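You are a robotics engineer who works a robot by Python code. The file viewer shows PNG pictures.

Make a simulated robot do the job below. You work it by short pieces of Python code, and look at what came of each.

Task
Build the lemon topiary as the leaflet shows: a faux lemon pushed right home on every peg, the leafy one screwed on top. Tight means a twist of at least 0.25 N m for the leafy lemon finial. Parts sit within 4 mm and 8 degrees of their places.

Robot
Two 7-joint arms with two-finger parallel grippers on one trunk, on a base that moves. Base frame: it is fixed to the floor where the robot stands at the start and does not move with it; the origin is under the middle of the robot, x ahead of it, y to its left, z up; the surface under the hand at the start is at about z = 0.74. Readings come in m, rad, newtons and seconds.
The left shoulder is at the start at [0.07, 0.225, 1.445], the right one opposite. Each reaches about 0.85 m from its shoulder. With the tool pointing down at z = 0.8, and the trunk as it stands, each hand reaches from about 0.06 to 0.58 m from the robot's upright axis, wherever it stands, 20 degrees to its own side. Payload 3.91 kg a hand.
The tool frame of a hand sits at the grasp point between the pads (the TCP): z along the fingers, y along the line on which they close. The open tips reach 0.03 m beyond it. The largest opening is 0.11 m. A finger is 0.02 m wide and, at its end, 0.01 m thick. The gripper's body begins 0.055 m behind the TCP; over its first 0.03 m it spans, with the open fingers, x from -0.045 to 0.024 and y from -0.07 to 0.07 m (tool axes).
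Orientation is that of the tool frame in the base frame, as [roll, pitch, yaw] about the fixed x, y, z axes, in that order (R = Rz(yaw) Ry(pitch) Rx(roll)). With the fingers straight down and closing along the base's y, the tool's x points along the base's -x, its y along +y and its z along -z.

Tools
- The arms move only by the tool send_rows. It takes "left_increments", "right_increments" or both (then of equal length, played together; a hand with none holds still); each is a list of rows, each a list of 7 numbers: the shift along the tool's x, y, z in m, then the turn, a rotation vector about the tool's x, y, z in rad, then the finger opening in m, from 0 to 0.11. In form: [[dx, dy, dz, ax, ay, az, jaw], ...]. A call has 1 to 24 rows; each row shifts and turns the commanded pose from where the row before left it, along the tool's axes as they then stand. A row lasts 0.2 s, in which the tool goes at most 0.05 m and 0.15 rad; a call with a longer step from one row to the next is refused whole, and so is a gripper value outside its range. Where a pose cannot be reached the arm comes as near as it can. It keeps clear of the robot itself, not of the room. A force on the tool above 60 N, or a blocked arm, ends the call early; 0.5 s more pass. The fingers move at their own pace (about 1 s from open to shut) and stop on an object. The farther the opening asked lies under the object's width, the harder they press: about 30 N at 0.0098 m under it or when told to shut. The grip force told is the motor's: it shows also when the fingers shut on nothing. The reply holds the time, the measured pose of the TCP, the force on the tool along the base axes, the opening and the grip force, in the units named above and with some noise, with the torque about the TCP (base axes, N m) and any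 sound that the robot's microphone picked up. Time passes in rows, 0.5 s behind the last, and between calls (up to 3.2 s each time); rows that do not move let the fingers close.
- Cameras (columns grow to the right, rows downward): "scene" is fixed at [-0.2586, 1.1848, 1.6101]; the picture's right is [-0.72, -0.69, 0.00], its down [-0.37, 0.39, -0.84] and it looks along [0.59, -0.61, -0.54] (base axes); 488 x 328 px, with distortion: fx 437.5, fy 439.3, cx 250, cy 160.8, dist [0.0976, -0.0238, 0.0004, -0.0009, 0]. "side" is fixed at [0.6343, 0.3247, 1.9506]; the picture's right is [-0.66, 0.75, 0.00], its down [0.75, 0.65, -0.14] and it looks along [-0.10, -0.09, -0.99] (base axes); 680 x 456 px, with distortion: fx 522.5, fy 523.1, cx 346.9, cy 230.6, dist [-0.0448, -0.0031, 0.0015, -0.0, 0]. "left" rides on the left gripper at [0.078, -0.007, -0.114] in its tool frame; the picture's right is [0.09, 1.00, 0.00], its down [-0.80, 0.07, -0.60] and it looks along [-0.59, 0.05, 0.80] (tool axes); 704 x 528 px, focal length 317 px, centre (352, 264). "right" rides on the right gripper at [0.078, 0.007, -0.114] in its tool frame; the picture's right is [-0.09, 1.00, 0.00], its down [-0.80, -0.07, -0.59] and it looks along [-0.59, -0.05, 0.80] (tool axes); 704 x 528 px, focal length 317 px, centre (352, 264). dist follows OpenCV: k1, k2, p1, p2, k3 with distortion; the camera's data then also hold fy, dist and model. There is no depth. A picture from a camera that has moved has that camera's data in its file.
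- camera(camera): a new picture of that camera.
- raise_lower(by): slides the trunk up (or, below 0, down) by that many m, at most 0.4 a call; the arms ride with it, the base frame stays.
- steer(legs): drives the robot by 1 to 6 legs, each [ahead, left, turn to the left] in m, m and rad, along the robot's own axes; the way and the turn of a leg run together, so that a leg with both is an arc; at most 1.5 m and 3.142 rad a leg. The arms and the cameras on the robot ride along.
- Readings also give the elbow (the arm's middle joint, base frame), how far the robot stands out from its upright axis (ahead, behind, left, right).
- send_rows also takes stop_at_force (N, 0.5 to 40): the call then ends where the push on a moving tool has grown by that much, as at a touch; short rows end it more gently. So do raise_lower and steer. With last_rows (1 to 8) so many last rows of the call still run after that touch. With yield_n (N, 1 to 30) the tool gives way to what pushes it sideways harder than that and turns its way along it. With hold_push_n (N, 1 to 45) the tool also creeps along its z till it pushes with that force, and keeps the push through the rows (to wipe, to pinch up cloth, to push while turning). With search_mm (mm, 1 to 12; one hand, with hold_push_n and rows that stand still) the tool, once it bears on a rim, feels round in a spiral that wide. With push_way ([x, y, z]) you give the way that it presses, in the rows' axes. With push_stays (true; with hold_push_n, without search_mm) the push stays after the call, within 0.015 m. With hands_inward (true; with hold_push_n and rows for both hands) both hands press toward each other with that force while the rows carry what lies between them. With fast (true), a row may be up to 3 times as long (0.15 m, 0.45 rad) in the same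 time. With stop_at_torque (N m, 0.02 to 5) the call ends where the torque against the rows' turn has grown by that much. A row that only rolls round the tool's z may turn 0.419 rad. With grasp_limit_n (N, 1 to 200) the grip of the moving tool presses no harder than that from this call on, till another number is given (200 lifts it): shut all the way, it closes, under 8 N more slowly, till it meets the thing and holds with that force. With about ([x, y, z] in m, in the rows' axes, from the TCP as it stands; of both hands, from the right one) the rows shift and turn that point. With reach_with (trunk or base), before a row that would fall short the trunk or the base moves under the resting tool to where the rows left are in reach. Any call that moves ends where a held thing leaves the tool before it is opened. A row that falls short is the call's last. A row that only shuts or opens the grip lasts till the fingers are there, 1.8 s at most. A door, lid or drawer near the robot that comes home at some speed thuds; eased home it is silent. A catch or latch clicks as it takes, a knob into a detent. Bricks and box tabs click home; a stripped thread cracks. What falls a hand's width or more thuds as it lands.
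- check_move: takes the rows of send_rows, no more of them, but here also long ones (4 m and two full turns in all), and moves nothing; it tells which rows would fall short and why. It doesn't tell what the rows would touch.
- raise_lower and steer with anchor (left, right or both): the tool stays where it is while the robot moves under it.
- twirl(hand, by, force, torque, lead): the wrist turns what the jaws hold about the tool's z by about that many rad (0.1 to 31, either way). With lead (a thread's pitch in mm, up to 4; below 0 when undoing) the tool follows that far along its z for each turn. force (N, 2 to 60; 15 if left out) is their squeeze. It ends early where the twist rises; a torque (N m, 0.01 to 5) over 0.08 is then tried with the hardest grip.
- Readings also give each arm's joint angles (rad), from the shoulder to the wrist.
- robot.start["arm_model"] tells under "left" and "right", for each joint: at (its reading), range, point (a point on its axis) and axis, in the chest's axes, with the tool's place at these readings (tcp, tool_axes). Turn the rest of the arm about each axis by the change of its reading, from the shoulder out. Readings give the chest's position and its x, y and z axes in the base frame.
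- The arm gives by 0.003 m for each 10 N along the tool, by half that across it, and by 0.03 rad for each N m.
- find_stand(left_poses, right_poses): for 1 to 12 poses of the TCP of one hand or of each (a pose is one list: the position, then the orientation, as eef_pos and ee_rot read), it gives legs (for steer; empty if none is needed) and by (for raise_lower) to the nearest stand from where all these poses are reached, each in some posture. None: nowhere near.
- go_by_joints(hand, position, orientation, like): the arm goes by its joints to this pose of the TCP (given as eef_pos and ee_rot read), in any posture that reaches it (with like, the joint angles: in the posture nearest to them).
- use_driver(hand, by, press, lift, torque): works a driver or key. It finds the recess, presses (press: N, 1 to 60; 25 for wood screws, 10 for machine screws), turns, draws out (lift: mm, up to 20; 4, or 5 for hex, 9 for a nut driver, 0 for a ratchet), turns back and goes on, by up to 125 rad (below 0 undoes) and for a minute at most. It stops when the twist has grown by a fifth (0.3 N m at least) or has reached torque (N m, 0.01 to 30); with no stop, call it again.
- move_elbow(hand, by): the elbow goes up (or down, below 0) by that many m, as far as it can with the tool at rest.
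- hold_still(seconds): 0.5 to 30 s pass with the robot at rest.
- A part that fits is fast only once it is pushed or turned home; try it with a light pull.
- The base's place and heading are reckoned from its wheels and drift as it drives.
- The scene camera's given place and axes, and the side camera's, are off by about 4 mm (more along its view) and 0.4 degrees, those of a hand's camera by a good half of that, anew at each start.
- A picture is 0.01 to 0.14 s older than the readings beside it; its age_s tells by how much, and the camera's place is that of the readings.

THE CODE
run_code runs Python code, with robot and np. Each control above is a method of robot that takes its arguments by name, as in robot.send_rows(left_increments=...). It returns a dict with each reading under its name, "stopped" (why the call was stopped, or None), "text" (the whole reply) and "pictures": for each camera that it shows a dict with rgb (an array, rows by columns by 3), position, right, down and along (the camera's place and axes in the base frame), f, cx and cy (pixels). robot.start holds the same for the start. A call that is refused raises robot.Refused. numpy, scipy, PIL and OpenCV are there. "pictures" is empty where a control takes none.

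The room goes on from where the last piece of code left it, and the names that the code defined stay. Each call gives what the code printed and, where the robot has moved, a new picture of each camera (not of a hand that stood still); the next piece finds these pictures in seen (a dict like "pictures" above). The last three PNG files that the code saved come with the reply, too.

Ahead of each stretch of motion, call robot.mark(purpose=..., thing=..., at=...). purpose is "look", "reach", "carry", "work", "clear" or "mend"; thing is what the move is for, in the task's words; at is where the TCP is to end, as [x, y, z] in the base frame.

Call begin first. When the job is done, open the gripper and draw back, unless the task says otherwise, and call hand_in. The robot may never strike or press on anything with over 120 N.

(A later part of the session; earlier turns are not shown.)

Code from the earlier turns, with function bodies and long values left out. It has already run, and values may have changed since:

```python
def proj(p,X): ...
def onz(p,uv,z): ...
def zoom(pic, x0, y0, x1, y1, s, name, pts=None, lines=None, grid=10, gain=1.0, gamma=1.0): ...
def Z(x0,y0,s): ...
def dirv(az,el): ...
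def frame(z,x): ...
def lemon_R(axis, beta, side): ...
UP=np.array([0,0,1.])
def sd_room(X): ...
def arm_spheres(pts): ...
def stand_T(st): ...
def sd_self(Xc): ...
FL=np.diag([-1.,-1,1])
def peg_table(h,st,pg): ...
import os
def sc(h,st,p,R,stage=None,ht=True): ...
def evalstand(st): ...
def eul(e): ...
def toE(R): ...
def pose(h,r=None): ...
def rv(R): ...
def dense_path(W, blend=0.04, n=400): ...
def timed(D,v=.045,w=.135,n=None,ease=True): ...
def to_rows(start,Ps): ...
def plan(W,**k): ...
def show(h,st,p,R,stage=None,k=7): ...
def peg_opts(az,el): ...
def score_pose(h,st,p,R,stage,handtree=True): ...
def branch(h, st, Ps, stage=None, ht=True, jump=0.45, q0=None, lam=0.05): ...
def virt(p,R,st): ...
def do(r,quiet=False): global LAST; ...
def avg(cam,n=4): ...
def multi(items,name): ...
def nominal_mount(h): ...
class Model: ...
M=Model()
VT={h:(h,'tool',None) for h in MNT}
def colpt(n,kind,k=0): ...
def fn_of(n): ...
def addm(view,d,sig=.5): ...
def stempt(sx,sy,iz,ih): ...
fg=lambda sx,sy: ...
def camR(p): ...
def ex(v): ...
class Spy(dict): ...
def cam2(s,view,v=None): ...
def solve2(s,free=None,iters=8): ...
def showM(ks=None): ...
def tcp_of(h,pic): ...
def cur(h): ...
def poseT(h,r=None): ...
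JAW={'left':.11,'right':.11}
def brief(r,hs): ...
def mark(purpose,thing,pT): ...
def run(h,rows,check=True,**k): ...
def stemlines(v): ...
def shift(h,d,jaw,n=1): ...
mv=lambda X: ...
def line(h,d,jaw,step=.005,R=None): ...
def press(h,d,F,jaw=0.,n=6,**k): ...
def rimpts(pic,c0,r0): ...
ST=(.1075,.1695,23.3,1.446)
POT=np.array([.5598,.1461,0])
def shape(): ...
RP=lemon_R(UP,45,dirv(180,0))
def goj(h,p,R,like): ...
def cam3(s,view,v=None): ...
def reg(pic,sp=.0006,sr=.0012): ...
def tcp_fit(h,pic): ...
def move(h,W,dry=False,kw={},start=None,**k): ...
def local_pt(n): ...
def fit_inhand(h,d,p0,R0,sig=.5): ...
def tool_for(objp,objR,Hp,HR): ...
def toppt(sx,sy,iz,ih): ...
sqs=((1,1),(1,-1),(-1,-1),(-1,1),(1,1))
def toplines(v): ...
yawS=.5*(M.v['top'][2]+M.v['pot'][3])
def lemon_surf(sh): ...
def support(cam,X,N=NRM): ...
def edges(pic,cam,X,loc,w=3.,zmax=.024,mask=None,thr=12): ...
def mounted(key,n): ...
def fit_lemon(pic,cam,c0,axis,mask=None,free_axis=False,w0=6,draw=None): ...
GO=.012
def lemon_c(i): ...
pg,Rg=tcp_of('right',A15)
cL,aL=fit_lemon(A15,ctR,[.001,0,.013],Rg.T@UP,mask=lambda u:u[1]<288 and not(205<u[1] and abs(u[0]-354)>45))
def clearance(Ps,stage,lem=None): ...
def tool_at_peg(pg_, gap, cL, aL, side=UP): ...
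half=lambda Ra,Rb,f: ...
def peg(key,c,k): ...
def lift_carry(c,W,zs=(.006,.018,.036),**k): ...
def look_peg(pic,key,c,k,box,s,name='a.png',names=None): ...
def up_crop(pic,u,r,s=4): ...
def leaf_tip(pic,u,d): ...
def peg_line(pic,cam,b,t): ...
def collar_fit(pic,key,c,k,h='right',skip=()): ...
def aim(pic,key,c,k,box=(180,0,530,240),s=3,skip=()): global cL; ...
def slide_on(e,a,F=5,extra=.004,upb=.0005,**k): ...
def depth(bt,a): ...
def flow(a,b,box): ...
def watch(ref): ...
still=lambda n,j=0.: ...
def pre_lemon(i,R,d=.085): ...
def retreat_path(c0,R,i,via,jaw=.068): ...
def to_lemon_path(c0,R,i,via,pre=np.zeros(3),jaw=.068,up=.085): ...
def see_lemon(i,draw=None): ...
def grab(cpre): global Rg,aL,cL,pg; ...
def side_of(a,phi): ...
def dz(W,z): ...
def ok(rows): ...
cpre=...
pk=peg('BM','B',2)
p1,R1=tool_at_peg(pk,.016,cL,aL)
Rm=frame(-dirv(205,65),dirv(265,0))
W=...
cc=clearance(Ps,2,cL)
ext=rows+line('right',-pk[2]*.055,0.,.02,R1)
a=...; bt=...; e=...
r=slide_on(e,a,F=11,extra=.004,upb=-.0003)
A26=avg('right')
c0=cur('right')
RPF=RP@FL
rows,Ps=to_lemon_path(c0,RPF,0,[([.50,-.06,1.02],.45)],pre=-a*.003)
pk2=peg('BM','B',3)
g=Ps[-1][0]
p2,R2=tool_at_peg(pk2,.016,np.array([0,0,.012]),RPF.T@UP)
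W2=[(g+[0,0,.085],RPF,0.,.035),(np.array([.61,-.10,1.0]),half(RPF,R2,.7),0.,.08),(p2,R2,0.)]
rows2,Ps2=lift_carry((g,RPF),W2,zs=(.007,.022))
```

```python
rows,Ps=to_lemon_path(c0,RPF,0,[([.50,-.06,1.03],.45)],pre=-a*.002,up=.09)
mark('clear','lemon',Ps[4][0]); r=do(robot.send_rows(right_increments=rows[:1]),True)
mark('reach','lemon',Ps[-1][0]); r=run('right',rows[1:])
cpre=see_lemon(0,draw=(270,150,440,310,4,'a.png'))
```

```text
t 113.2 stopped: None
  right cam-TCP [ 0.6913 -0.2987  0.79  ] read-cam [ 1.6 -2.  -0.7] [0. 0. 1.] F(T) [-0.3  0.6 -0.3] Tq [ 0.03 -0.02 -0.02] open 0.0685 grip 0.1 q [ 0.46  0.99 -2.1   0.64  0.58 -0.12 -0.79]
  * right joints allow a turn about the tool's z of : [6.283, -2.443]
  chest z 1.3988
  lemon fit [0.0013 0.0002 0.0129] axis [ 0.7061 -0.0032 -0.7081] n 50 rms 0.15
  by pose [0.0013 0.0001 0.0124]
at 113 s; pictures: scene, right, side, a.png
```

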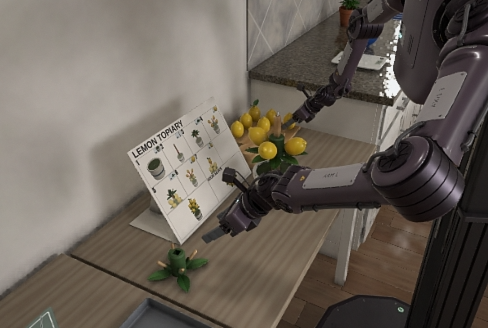

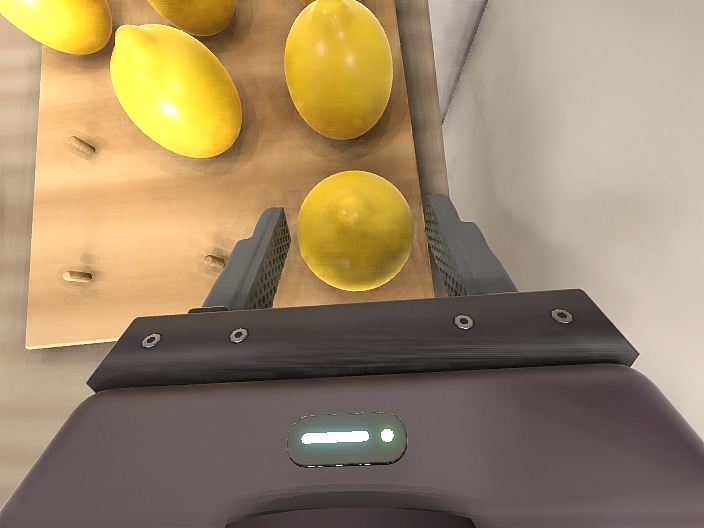

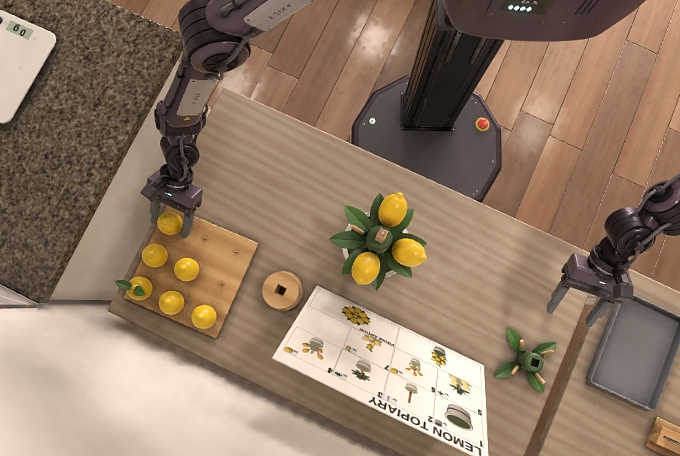

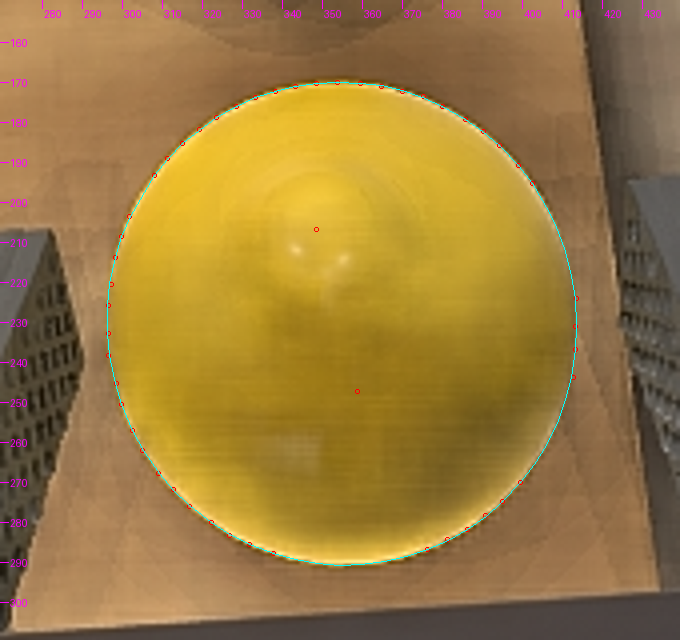

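```python
r=grab(cpre)
pk=peg('BM','B',3); p1,R1=tool_at_peg(pk,.016,cL,aL)
W=[(pg+[0,0,.085],Rg,0.,.035),(np.array([.61,-.10,1.0]),half(Rg,R1,.7),0.,.08),(p1,R1,0.)]
rows,Ps=lift_carry((pg,Rg),W,zs=(.007,.022))
mark('carry','lemon',p1-pk[2]*.046)
if r['right_opening']>.049:
    r=run('right',rows)
    if r:
        A27=avg('right'); cam=M.cam(('right',A27,None))
        TN=['B_l%d'%j for j in range(8)]+['B_c%d'%j for j in range(4)]
        print({n:np.round(proj(cam,mounted('BM',n)(M.v))[0]).tolist() for n in TN})
        zoom(A27,160,20,550,305,3.5,'a.png',pts=proj(cam,[mounted('BM',n)(M.v) for n in TN]),lines=[proj(cam,l) for l in toplines(M.v)[:3]],gamma=.75)
```

```text
t 114.4 stopped: None
  right cam-TCP [ 0.6919 -0.2991  0.7896] read-cam [ 1.2 -1.4 -0.5] [-0.  1.  1.] F(T) [ 0.2 -0.5  0.5] Tq [0.02 0.03 0.02] open 0.0516 grip 29.8 q [ 0.46  0.99 -2.1   0.64  0.57 -0.12 -0.8 ]
  * left_mean force : [0.06, 0.01, 0.32]
  * right_mean force : [0.0, -0.28, 0.36]
  * right joints allow a turn about the tool's z of : [6.283, -2.443]
  chest z 1.3989
  lemon fit [ 0.0016 -0.      0.0128] axis [ 0.706   0.0022 -0.7082] n 33 rms 0.09
t 118.6 stopped: None
  right cam-TCP [0.5593 0.0464 0.9887] read-cam [ 1.  -1.1  0.3] [-1. -0.  1.] F(T) [-0.1 -0.9 -0.5] Tq [ 0.   -0.02 -0.01] open 0.0516 grip 30.6 q [ 1.1   1.35 -1.62  2.02 -0.98 -0.2   0.97]
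  * right joints allow a turn about the tool's z of : [1.92, -4.014]
  chest z 1.4027
{'B_l0': [293.0, 175.0], 'B_l1': [239.0, 243.0], 'B_l2': [267.0, 302.0], 'B_l3': [332.0, 329.0], 'B_l4': [404.0, 325.0], 'B_l5': [466.0, 290.0], 'B_l6': [485.0, 226.0], 'B_l7': [415.0, 165.0], 'B_c0': [354.0, 336.0], 'B_c1': [377.0, 335.0], 'B_c2': [376.0, 323.0], 'B_c3': [352.0, 324.0]}
at 119 s; pictures: scene, right, side, a.png
```

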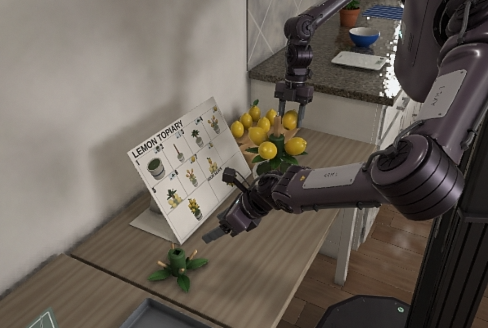

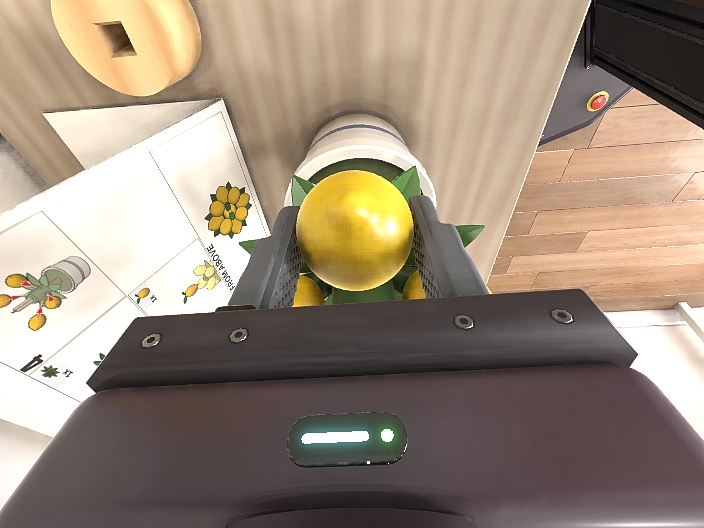

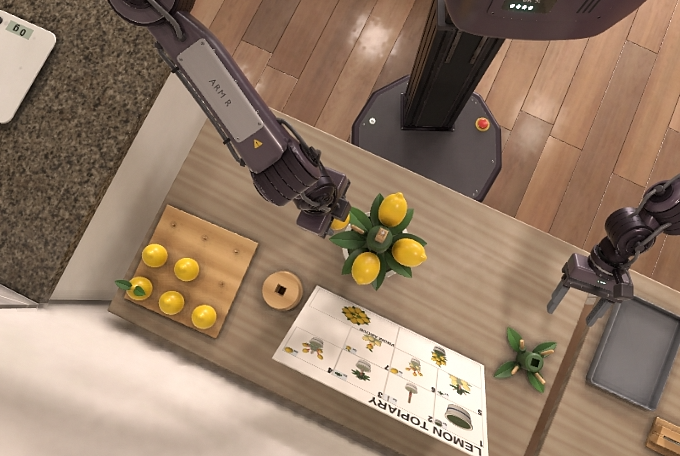

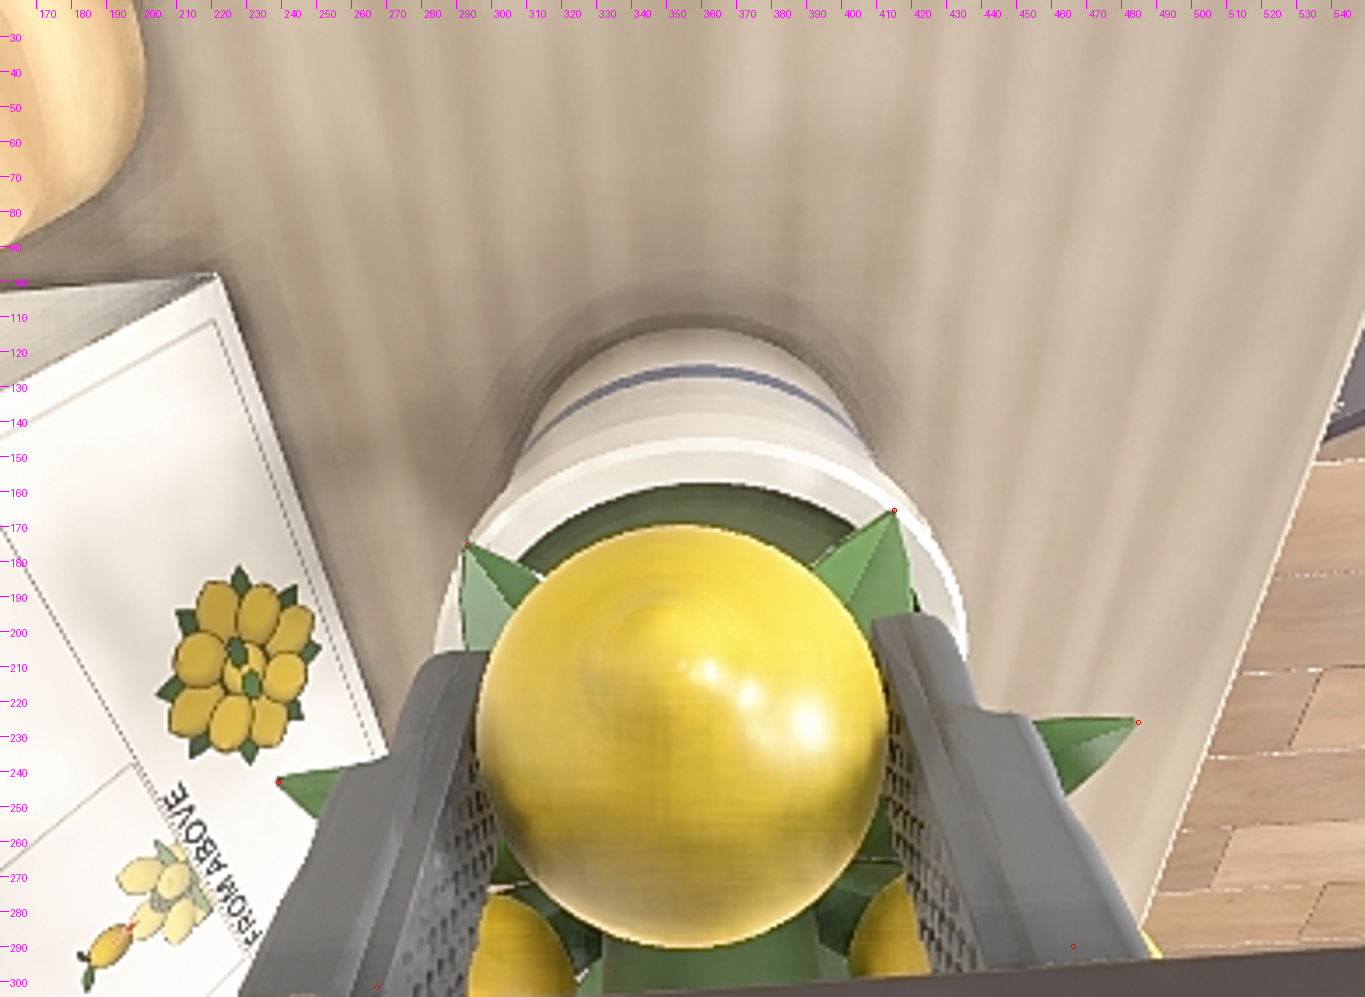

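```python
_peg_line=peg_line
def peg_line(pic,cam,b,t): return [] if aL[0]>0 else _peg_line(pic,cam,b,t)
e,a,bt=aim(A27,'BM','B',3,skip=(2,3,4,5)); os.remove('a.png')
mark('work','lemon',p1-pk[2]*.046)
if np.linalg.norm(e-(e@a)*a)<.004:
    r=slide_on(e,a,F=11,extra=.0045,upb=0.); depth(bt,a)
    A28=avg('right'); xf,_=collar_fit(A28,'BM','B',None,skip=(2,3,4,5)); M.v['now']=xf; depth(peg('now','B',3)[:2],a); del M.v['now']
```

```text
collar fit: leaves ['B_l0', 'B_l1', 'B_l6', 'B_l7'] peg 0 d [ 0.5 -0.3 -0. ] [ 0.  -0.  -0.2] rms 0.18
  lemon fit [ 0.0016 -0.      0.0127] axis [ 0.706   0.0022 -0.7082] n 22 rms 0.07
  bottom - tip: along 17.2 lat -0.7 up 1.7 mm; axis off 0.3 deg
t 122.1 stopped: stopped in row 13 (right hand): the force on the tool changed by as much as was asked; the commanded pose now lies on the row's line, as far along as the tool got
  right cam-TCP [0.5594 0.0851 0.9619] read-cam [ 1.6 -1.2 -1. ] [-1. -2. -0.] F(T) [ 0.4 -2.4  3. ] Tq [-0.06 -0.06 -0.04] open 0.0516 grip 29.6 q [ 1.09  1.19 -1.66  1.94 -0.94 -0.26  1.02]
  * right joints allow a turn about the tool's z of : [1.92, -4.189]
  * stopped in row 13 (right hand) : the force on the tool changed by as much as was asked; the commanded pose now lies on the row's line, as far along as the tool got
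  chest z 1.4049
  bottom - boss: along 0.2 lat -0.8 up 1.3 mm
  collar fit: leaves ['B_l0', 'B_l1', 'B_l6', 'B_l7'] peg 0 d [-0.1  1.3  0.3] [-0.1  0.3  0. ] rms 1.85
  bottom - boss: along 1.3 lat -0.1 up 0.2 mm
at 122 s; pictures: scene, right, side
```

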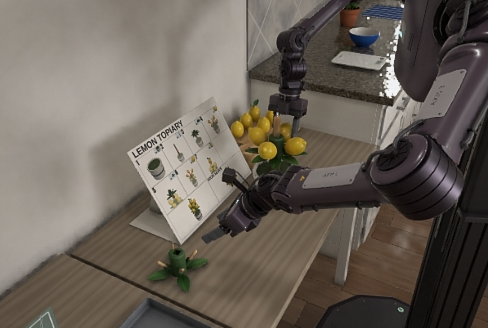

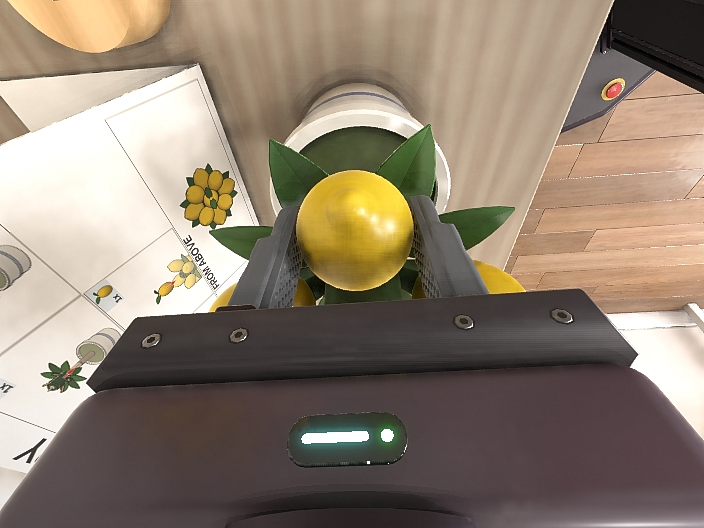

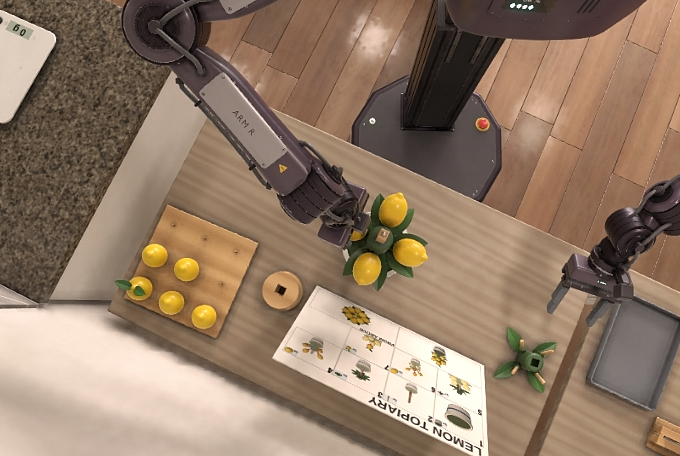

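```python
c0=cur('right'); a_last=a; ZC=1.402
M.par('SM',[.5601,.1459,1.0345,0,0,np.pi/4-.003],[.002,.002,.002,.01,.01,.03])
def az_of(v): return np.degrees(np.arctan2(v[1],v[0]))
def mid_R(Ra,Rb,f,turn=None):
    # blend lean and roll apart; turn = signed roll in degrees (default: the short way)
    za,zb=Ra[:,2],Rb[:,2]; a0,a1=az_of(np.cross(Ra[:,1],-UP)),az_of(np.cross(Rb[:,1],-UP)); d=(a1-a0+180)%360-180
    if turn is not None and np.sign(turn)!=np.sign(d): d+=360*np.sign(turn)
    z=za*(1-f)+zb*f; z/=np.linalg.norm(z); y=np.cross(-UP,dirv(a0+d*f,0)); x=np.cross(y,z); return frame(z,x)
for k in range(4):
  pk2=peg('SM','S',k); out=[]
  for zc,i in((1.40,4),(1.33,7)):
    for beta in(30,45):
      for fl in(0,1):
        Rp=lemon_R(UP,beta,dirv(180,0))@(FL if fl else np.eye(3)); g=lemon_c(i)-Rp[:,2]*GO
        p2,R2=tool_at_peg(pk2,.016,np.array([0,0,.012]),Rp.T@UP)
        W2=[(g,Rp,0),(g+[0,0,.09],Rp,0.,.03),(np.array([.68,-.06,1.05]),mid_R(Rp,R2,.4),0.,.08),((p2+[.68,-.06,0])/2*[1,1,0]+[0,0,1.11],mid_R(Rp,R2,.8),0,.05),(p2,R2,0.,0),(p2-pk2[2]*.05,R2,0.)]
        Wb=[(c0[0]+[0,-.03,.1],c0[1],.07),(np.array([.62,-.08,1.0]),mid_R(c0[1],Rp,.5),.07)]
        s1=sc('right',ST[:3]+(zc,),p2,R2,2)
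        out.append('   z%.2f b%d f%d m%.2f %s'%(zc,beta,fl,s1,ok(to_rows(c0,Wb+dz(W2,ZC-zc)))[:60]))
  print('peg',45+90*k); print('\n'.join(out))
```

```text
peg 45
   z1.40 b30 f0 m0.30 OK
   z1.40 b30 f1 m0.29 OK
   z1.40 b45 f0 m0.34 OK
   z1.40 b45 f1 m0.34 OK
   z1.33 b30 f0 m0.26 OK
   z1.33 b30 f1 m0.24 OK
   z1.33 b45 f0 m0.36 OK
   z1.33 b45 f1 m0.36 OK
peg 135
   z1.40 b30 f0 m0.32 OK
   z1.40 b30 f1 m0.33 OK
   z1.40 b45 f0 m0.40 OK
   z1.40 b45 f1 m0.31 OK
   z1.33 b30 f0 m0.34 OK
   z1.33 b30 f1 m0.31 OK
   z1.33 b45 f0 m0.34 OK
   z1.33 b45 f1 m0.32 OK
peg 225
   z1.40 b30 f0 m0.13  row 6, 7, 8 (row 6: joint 5, 7 at its end (1 is at the shou
   z1.40 b30 f1 m0.12 OK
   z1.40 b45 f0 m0.27  row 6, 7, 8 (row 6: joint 5, 7 at its end (1 is at the shou
   z1.40 b45 f1 m0.27 OK
   z1.33 b30 f0 m0.02  row 5, 6, 7, 8 (row 5: joint 7 at its end (1 is at the shou
   z1.33 b30 f1 m0.02 OK
   z1.33 b45 f0 m0.18  row 5, 6, 7, 8 (row 5: joint 5, 7 at its end (1 is at the s
   z1.33 b45 f1 m0.18 OK
peg 315
   z1.40 b30 f0 m0.26  row 6, 7, 8 (row 6: joint 5, 7 at its end (1 is at the shou
   z1.40 b30 f1 m0.34 OK
   z1.40 b45 f0 m0.28  row 6, 7, 8 (row 6: joint 7 at its end (1 is at the shoulde
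   z1.40 b45 f1 m0.28 OK
   z1.33 b30 f0 m0.25  row 6, 7, 8 (row 6: joint 5, 7 at its end (1 is at the shou
   z1.33 b30 f1 m0.18 OK
   z1.33 b45 f0 m0.15  row 6, 7, 8 (row 6: joint 5, 7 at its end (1 is at the shou
   z1.33 b45 f1 m0.13 OK
at 122 s; pictures: scene, side
```

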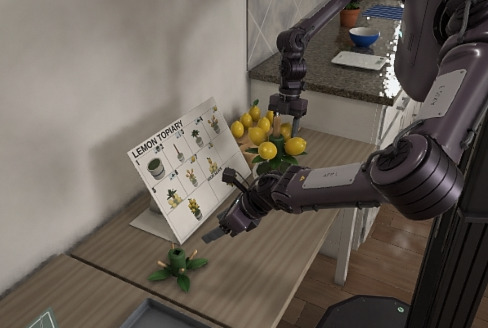

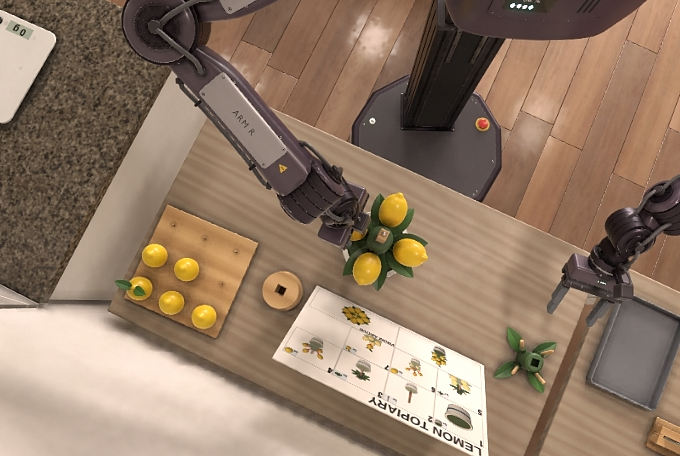

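```python
s=(c0[0]-a_last*.0015,c0[1],.068); wait=lemon_c(4)-RPF[:,2]*(GO+.07)
W=[s,(c0[0]-c0[1][:,2]*.08,c0[1],.068,.03),(np.array([.62,-.08,1.0]),mid_R(c0[1],RPF,.45),.068,.08),(wait-RPF[:,2]*.04,RPF,.068,.03),(wait,RPF,.068)]
Ps=timed(dense_path(W)); rows=to_rows(s,Ps); print(len(rows),clearance(Ps,2),ok(rows))
mark('clear','lemon',wait); r=do(robot.send_rows(right_increments=still(1,.068)),True); r=run('right',rows)
A29=avg('left'); V29=('left',A29,None); A29s=avg('side',6); A29r=avg('right')
SN=['S_c%d'%k for k in range(4)]+['S_%s%d'%(x,k) for x in'pbl' for k in range(4)]
uv=proj(M.cam(V29),[fn_of(n)(M.v) for n in SN]); print({n:np.round((u+.5-[280,100])*8).astype(int).tolist() for n,u in zip(SN,uv)})
zoom(A29,280,100,410,230,8,'a.png',pts=uv,gamma=.7)
```

```text
18 [-33   2  18  16  33  53  74  95  97  96  99 111 125 124 115 101  79  68] OK
t 127.6 stopped: None
  right cam-TCP [ 0.7196 -0.2181  0.8371] read-cam [ 0.1 -2.2  0.9] [-1.  1.  1.] F(T) [-0.2 -0.7  0. ] Tq [-0.01 -0.03  0.03] open 0.0684 grip 0.1 q [ 0.68  1.17 -1.99  1.1   0.4  -0.26 -1.08]
  * right joints allow a turn about the tool's z of : [6.283, -2.094]
  chest z 1.4062
{'S_c0': [629, 245], 'S_c1': [486, 232], 'S_c2': [477, 366], 'S_c3': [621, 378], 'S_p0': [859, 121], 'S_p1': [270, 68], 'S_p2': [222, 631], 'S_p3': [833, 679], 'S_b0': [718, 320], 'S_b1': [382, 292], 'S_b2': [358, 611], 'S_b3': [700, 638], 'S_l0': [973, 189], 'S_l1': [139, 115], 'S_l2': [63, 929], 'S_l3': [941, 993]}
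at 128 s; pictures: scene, right, side, a.png
```

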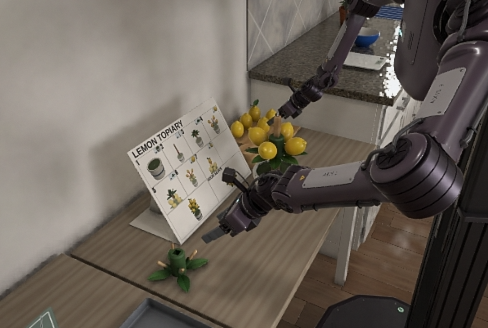

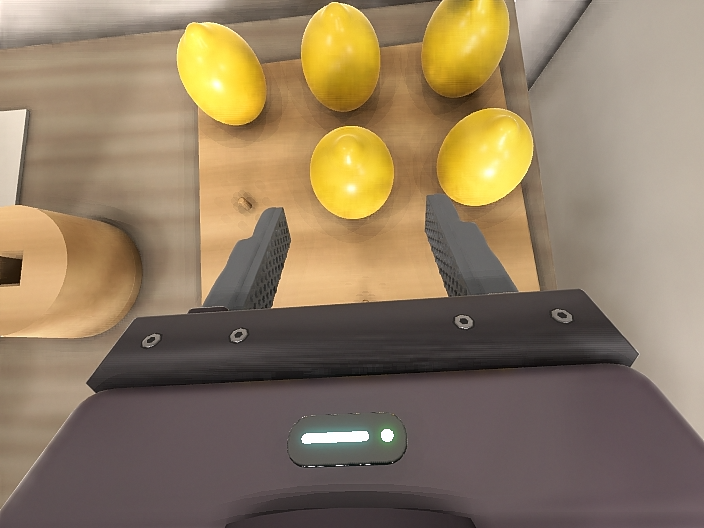

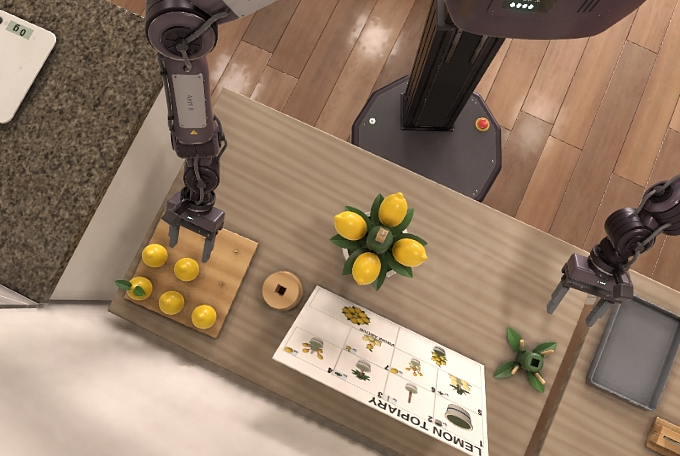

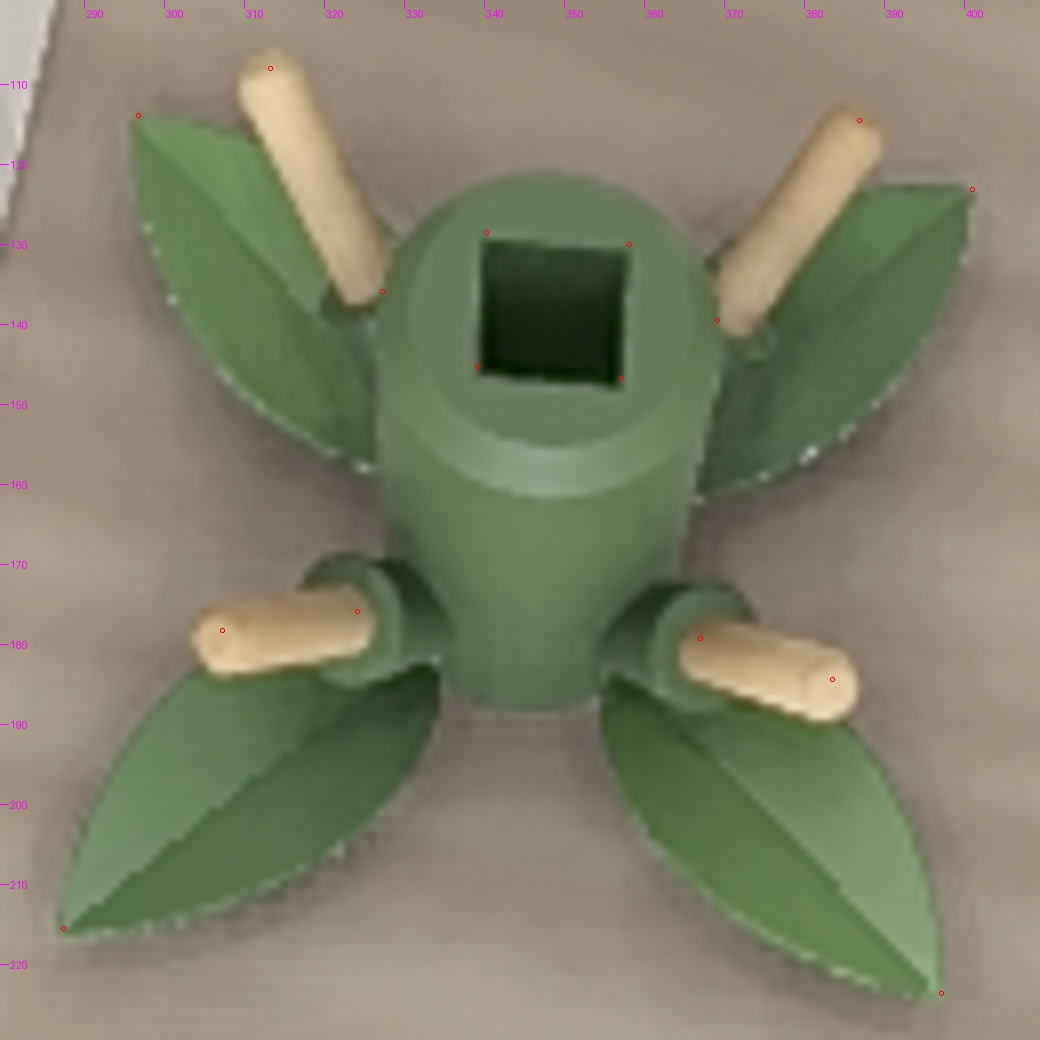

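```python
reg(A29); z29=Z(280,100,8)
addm(V29,{n:z29(*u) for n,u in {'S_c0':(630,251),'S_c1':(483,238),'S_c2':(476,373),'S_c3':(622,387),'S_p0':(857,128),'S_p1':(268,74),'S_p2':(219,644),'S_p3':(833,686),'S_b2':(350,620),'S_b3':(703,647),'S_l0':(974,188),'S_l1':(132,115),'S_l2':(59,938),'S_l3':(939,1001)}.items()})
M.solve(); showM(['S','Ss','Bs','zt']); s_=M.v['Ss']; print(np.degrees(np.arctan2(s_[5]-s_[3],s_[2]-s_[4])),np.hypot(s_[5]-s_[3],s_[2]-s_[4]))
Stop=np.r_[M.v['S'][:2],M.v['zt'][0]+M.v['Ss'][0]]; azS=225+np.degrees(M.v['S'][2]); RS=lemon_R(UP,45,dirv(azS,0))@FL; pS=Stop+dirv(azS,0)*.008-UP*.004
cl0=tcp_fit('left',A29)
def okL(rows): 
    t=robot.check_move(left_increments=rows)['text']; return 'OK' if t.startswith('every') else t[26:150]
for az in(180,90):
    Rq=lemon_R(UP,45,dirv(az,0))@FL; q=POT+dirv(az,0)*.008
    W=[(pS-RS[:,2]*.05,RS,.06),(pS,RS,.06),(pS+[-.02,-.02,.15],RS,0),(q+dirv(110,0)*.13+[0,0,1.125],mid_R(RS,Rq,.9),0),(q+[0,0,1.125],Rq,0),(q+[0,0,1.025],Rq,0)]
    print(az,okL(to_rows(cl0,W)),[round(sc('left',ST[:3]+(1.405,),w[0],w[1]),2) for w in W])
mark('reach','small leaf collar',pS)
r=move('left',[(pS-RS[:,2]*.07,RS,.062),(pS,RS,.058)],start=cl0,v=.03)
pn,Rn=cur('left'); print('off in tool axes',Rn.T@(pS-pn))
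```

```text
S [ 0.645   0.5615 -0.6727] [0.0006 0.0005 0.0021]
Ss [0.067  0.0082 0.0501 0.0143 0.031  0.037  0.0827 0.061 ] [0.0016 0.0001 0.0002 0.0004 0.0003 0.0006 0.0002 0.0005]
Bs [0.0645 0.0082 0.0584 0.0209 0.0339 0.0372 0.0987 0.0576] [0.0015 0.0001 0.0002 0.0003 0.0002 0.0005 0.0002 0.0003]
zt [0.7408] [0.0015]
49.84474840618306 0.029675297033276368
180 OK [np.float64(0.73), np.float64(0.28), np.float64(1.08), np.float64(0.41), 0, 0]
90 OK [np.float64(0.73), np.float64(0.28), np.float64(1.08), np.float64(0.7), 0, 0]
t 130.9 stopped: None
  left cam-TCP [0.6383 0.5621 0.8052] read-cam [ 0.5 -1.4  1.7] [ 3. -2. -2.] F(T) [ 0.1 -0.1 -0.1] Tq [0.01 0.02 0.  ] open 0.0586 grip 0.1 q [ 0.78  0.28 -1.63  0.61  0.01 -0.13 -1.73]
  * left joints allow a turn about the tool's z of : [2.094, -4.538]
  chest z 1.4069
off in tool axes [-0.002   0.0014  0.0001]
at 131 s; pictures: scene, left, side
```

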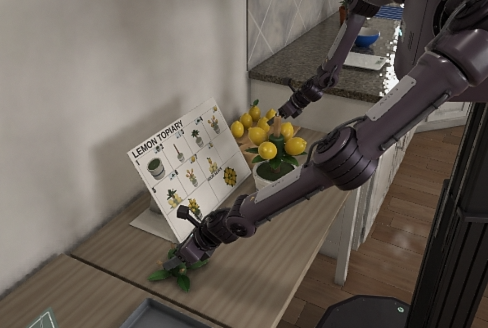

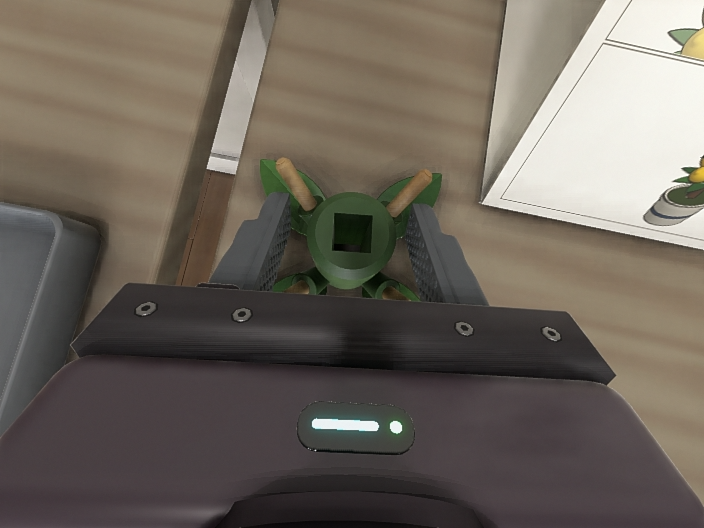

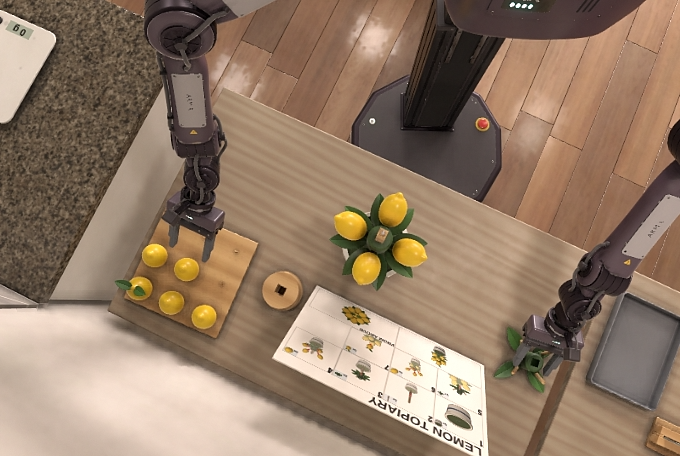

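```python
r=run('left',still(1),check=False); JAW['left']=0.
A30=avg('left'); pg,Rg=tcp_of('left',A30); ctL=M.cam(VT['left'])
Hp0,HR0=Rg.T@(Stop-pg),Rg.T@ex([0,0,M.v['S'][2]])
uv=proj(ctL,[HR0@local_pt(n)+Hp0 for n in SN]); print({n:np.round((u+.5-[250,145])*5).astype(int).tolist() for n,u in zip(SN,uv)})
zoom(A30,250,145,455,305,5,'a.png',pts=uv,gamma=.6)
```

```text
t 132.5 stopped: None
  left cam-TCP [0.6388 0.562  0.8055] read-cam [ 0.1 -1.5  1.9] [-1. -2. -3.] F(T) [-0.3 -1.7  0.4] Tq [0.01 0.04 0.04] open 0.0384 grip 29.5 q [ 0.78  0.28 -1.62  0.61  0.02 -0.12 -1.73]
  * left_mean force : [-0.37, -0.24, 0.52]
  * right_mean force : [0.08, -0.03, -0.06]
  * left joints allow a turn about the tool's z of : [2.094, -4.538]
  chest z 1.4069
{'S_c0': [616, 363], 'S_c1': [427, 348], 'S_c2': [414, 535], 'S_c3': [606, 548], 'S_p0': [886, 159], 'S_p1': [164, 99], 'S_p2': [91, 839], 'S_p3': [866, 886], 'S_b0': [704, 349], 'S_b1': [310, 319], 'S_b2': [276, 716], 'S_b3': [686, 743], 'S_l0': [960, 156], 'S_l1': [57, 80], 'S_l2': [-46, 1023], 'S_l3': [941, 1078]}
at 133 s; pictures: scene, left, side, a.png
```

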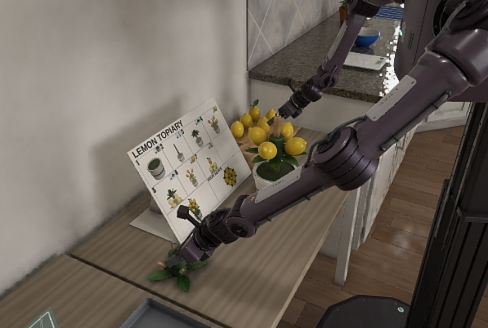

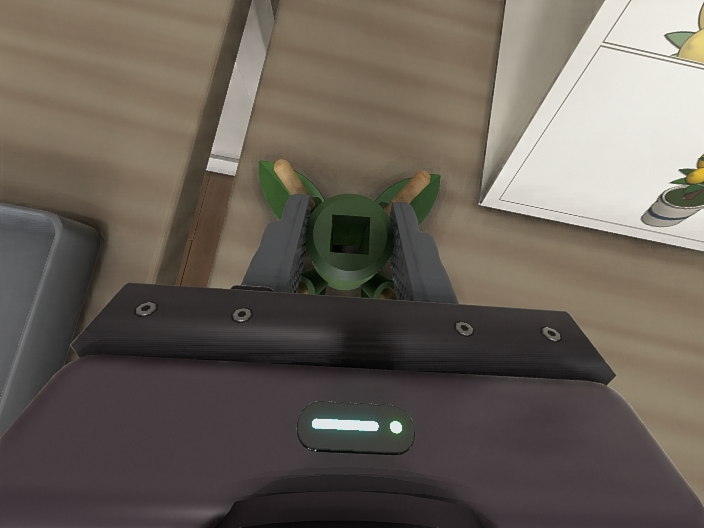

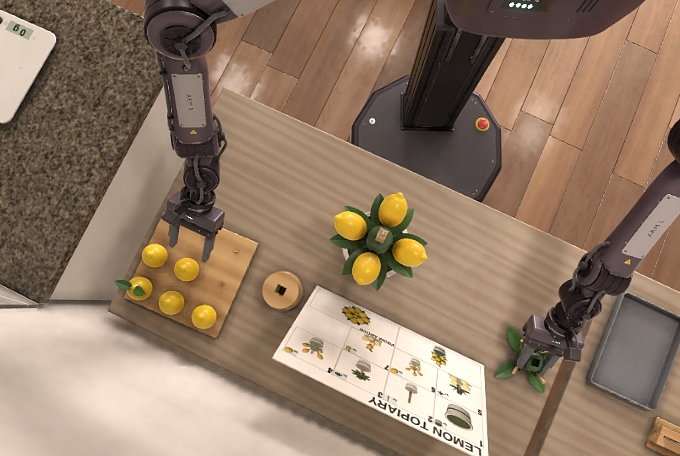

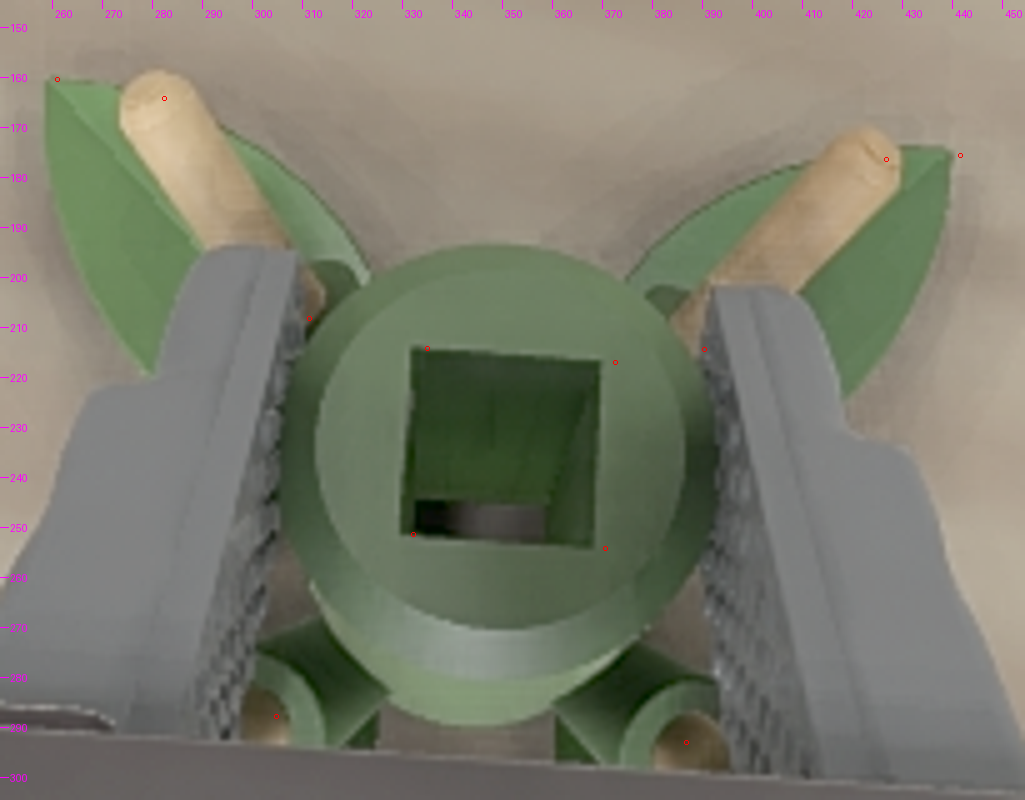

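```python
z30=Z(250,145,5)
dS={n:z30(*u) for n,u in {'S_c0':(601,361),'S_c1':(412,346),'S_c2':(401,534),'S_c3':(592,548),'S_l0':(952,147),'S_l1':(45,80),'S_p0':(874,152),'S_p1':(151,96)}.items()}
HS_p,HS_R=fit_inhand('left',dS,Hp0,HR0); print(HS_p,rv(Rg@HS_R))
yawM=np.radians(-135)+yawS; zs_top=1.046+.012+.067
pv,Rv=tool_for(POT+dirv(90,0)*.085+[0,0,zs_top],ex([0,0,yawM]),HS_p,HS_R)
mark('carry','small leaf collar',tool_for(POT+[0,0,1.0345],ex([0,0,yawM]),HS_p,HS_R)[0])
r=move('left',[(pg+[-.01,0,.14],Rg,0.,.06),(np.array([.565,.36,1.11]),mid_R(Rg,Rv,.8),0.,.06),(pv,Rv,0.)],v=.04)
A31=avg('left'); V31=('left',A31,None); c=M.cam(V31); u=proj(c,toppt(0,0,6,8)(M.v))[0]; print(u)
bx=(int(u[0])-25,int(u[1])-25,int(u[0])+25,int(u[1])+25); print(bx)
multi([(A31,*bx,12),(A31,*bx,12,dict(lines=[proj(c,l) for l in toplines(M.v)[:3]]))],'a.png')
```

```text
inhand d [ 0.0002 -0.0012 -0.0002  0.0021  0.0046 -0.0072] rms 0.21265154961409227
[ 0.0061 -0.      0.0025] [-0.0013 -0.0058 -0.6661]
t 136.6 stopped: None
  left cam-TCP [0.56   0.2363 1.123 ] read-cam [-0.9 -1.3  2.5] [-2. -0. -2.] F(T) [-0.5  0.1 -1.2] Tq [ 0.    0.   -0.03] open 0.0384 grip 30.2 q [ 1.41  0.32 -1.62  1.49 -0.9   0.42 -2.32]
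  * left joints allow a turn about the tool's z of : [1.396, -5.585]
  chest z 1.4054
[349.8879 152.3865]
(324, 127, 374, 177)
at 137 s; pictures: scene, left, side, a.png
```

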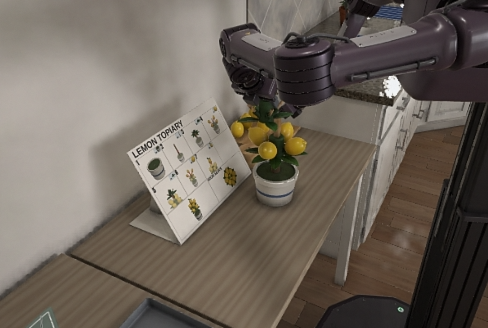

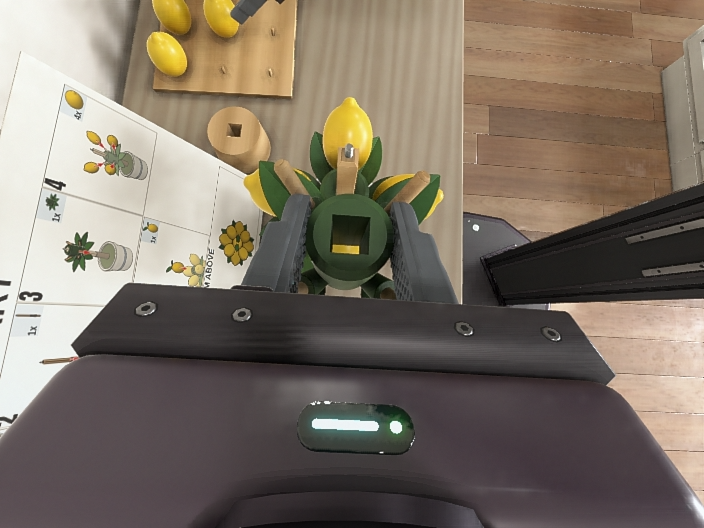

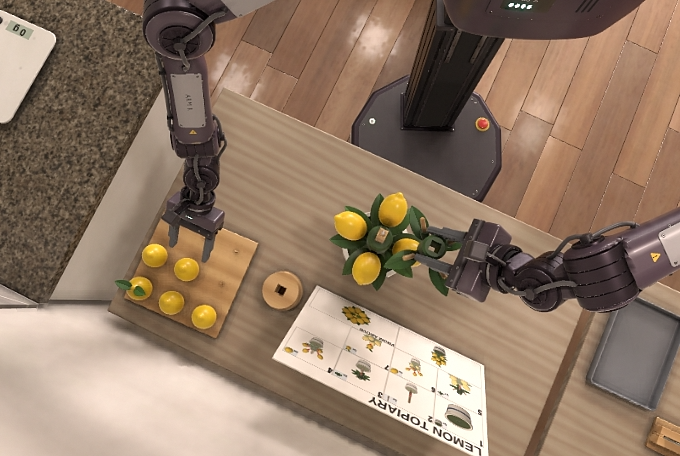

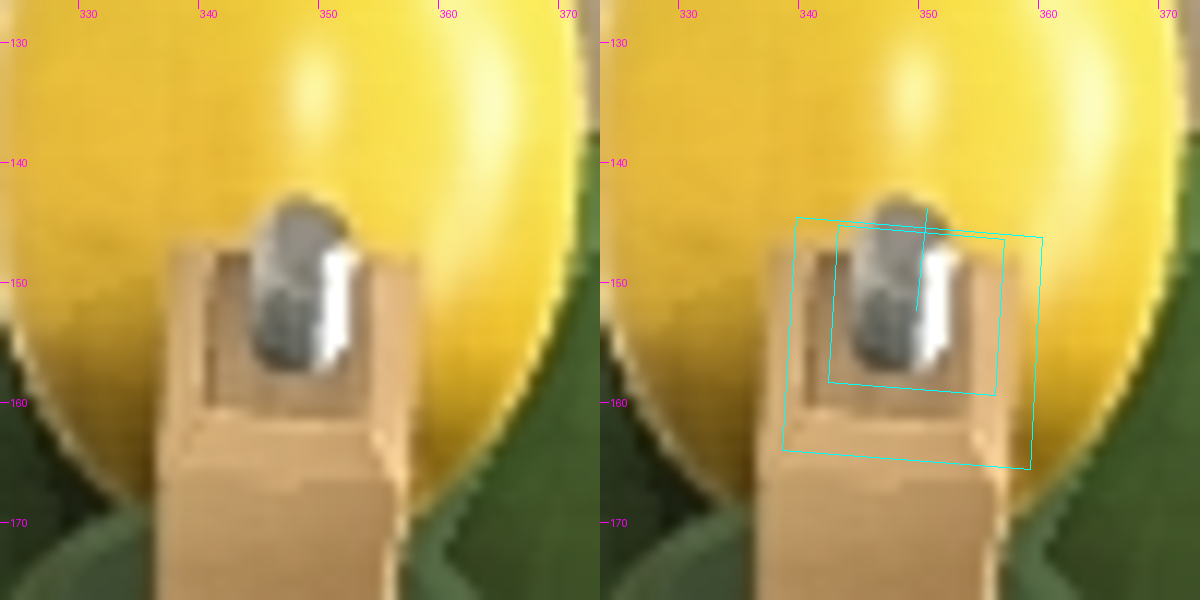

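```python
Xs=onz(c,Z(324,127,12)(305,230),1.0463); print(Xs)
TOP2=np.r_[Xs[:2],0]
p1,R1=tool_for(TOP2+[0,0,zs_top],ex([0,0,yawM]),HS_p,HS_R); p2=p1-[0,0,zs_top-.067-1.039]
r=move('left',[(p1,R1,0.,.008),(p2,R1,0.)],start=tcp_of('left',A31),v=.025)
A32=avg('left'); pn,Rn=tcp_of('left',A32); print('bottom centre - stem',pn+Rn@(HS_p+HS_R@[0,0,-.067])-TOP2,'tilt',rv(Rn@HS_R@ex([0,0,-yawM])))
# where the stem would show if it were dead centre under the hole
zb=(pn+Rn@HS_p)[2]; inh=lambda x,y,z:HS_p+HS_R@ex([0,0,np.pi/4])@[x,y,z-zb]
L=[proj(ctL,[inh(sx*h,sy*h,z) for sx,sy in sqs]) for h,z in((.0078,1.0296),(.0051,1.0335))]+[proj(ctL,[inh(.002*np.cos(t),.002*np.sin(t),1.0463) for t in np.linspace(0,6.3,20)])]
multi([(A32,320,205,380,275,10,dict(gamma=.5)),(A32,320,205,380,275,10,dict(gamma=.5,lines=L))],'a.png')
```

```text
[0.5607 0.1469 1.0463]
t 138.2 stopped: None
  left cam-TCP [0.5614 0.1516 1.1039] read-cam [-1.5  0.6  1.3] [-1.  0.  3.] F(T) [ 0.2 -0.1 -0.4] Tq [-0.02  0.04 -0.03] open 0.0384 grip 30.6 q [ 1.36  0.12 -1.64  1.4  -0.84  0.31 -2.25]
  * left joints allow a turn about the tool's z of : [1.571, -5.585]
  chest z 1.4054
bottom centre - stem [ 0.0008 -0.0013  1.0394] tilt [ 0.0007 -0.0042 -0.001 ]
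at 138 s; pictures: scene, left, side, a.png
```

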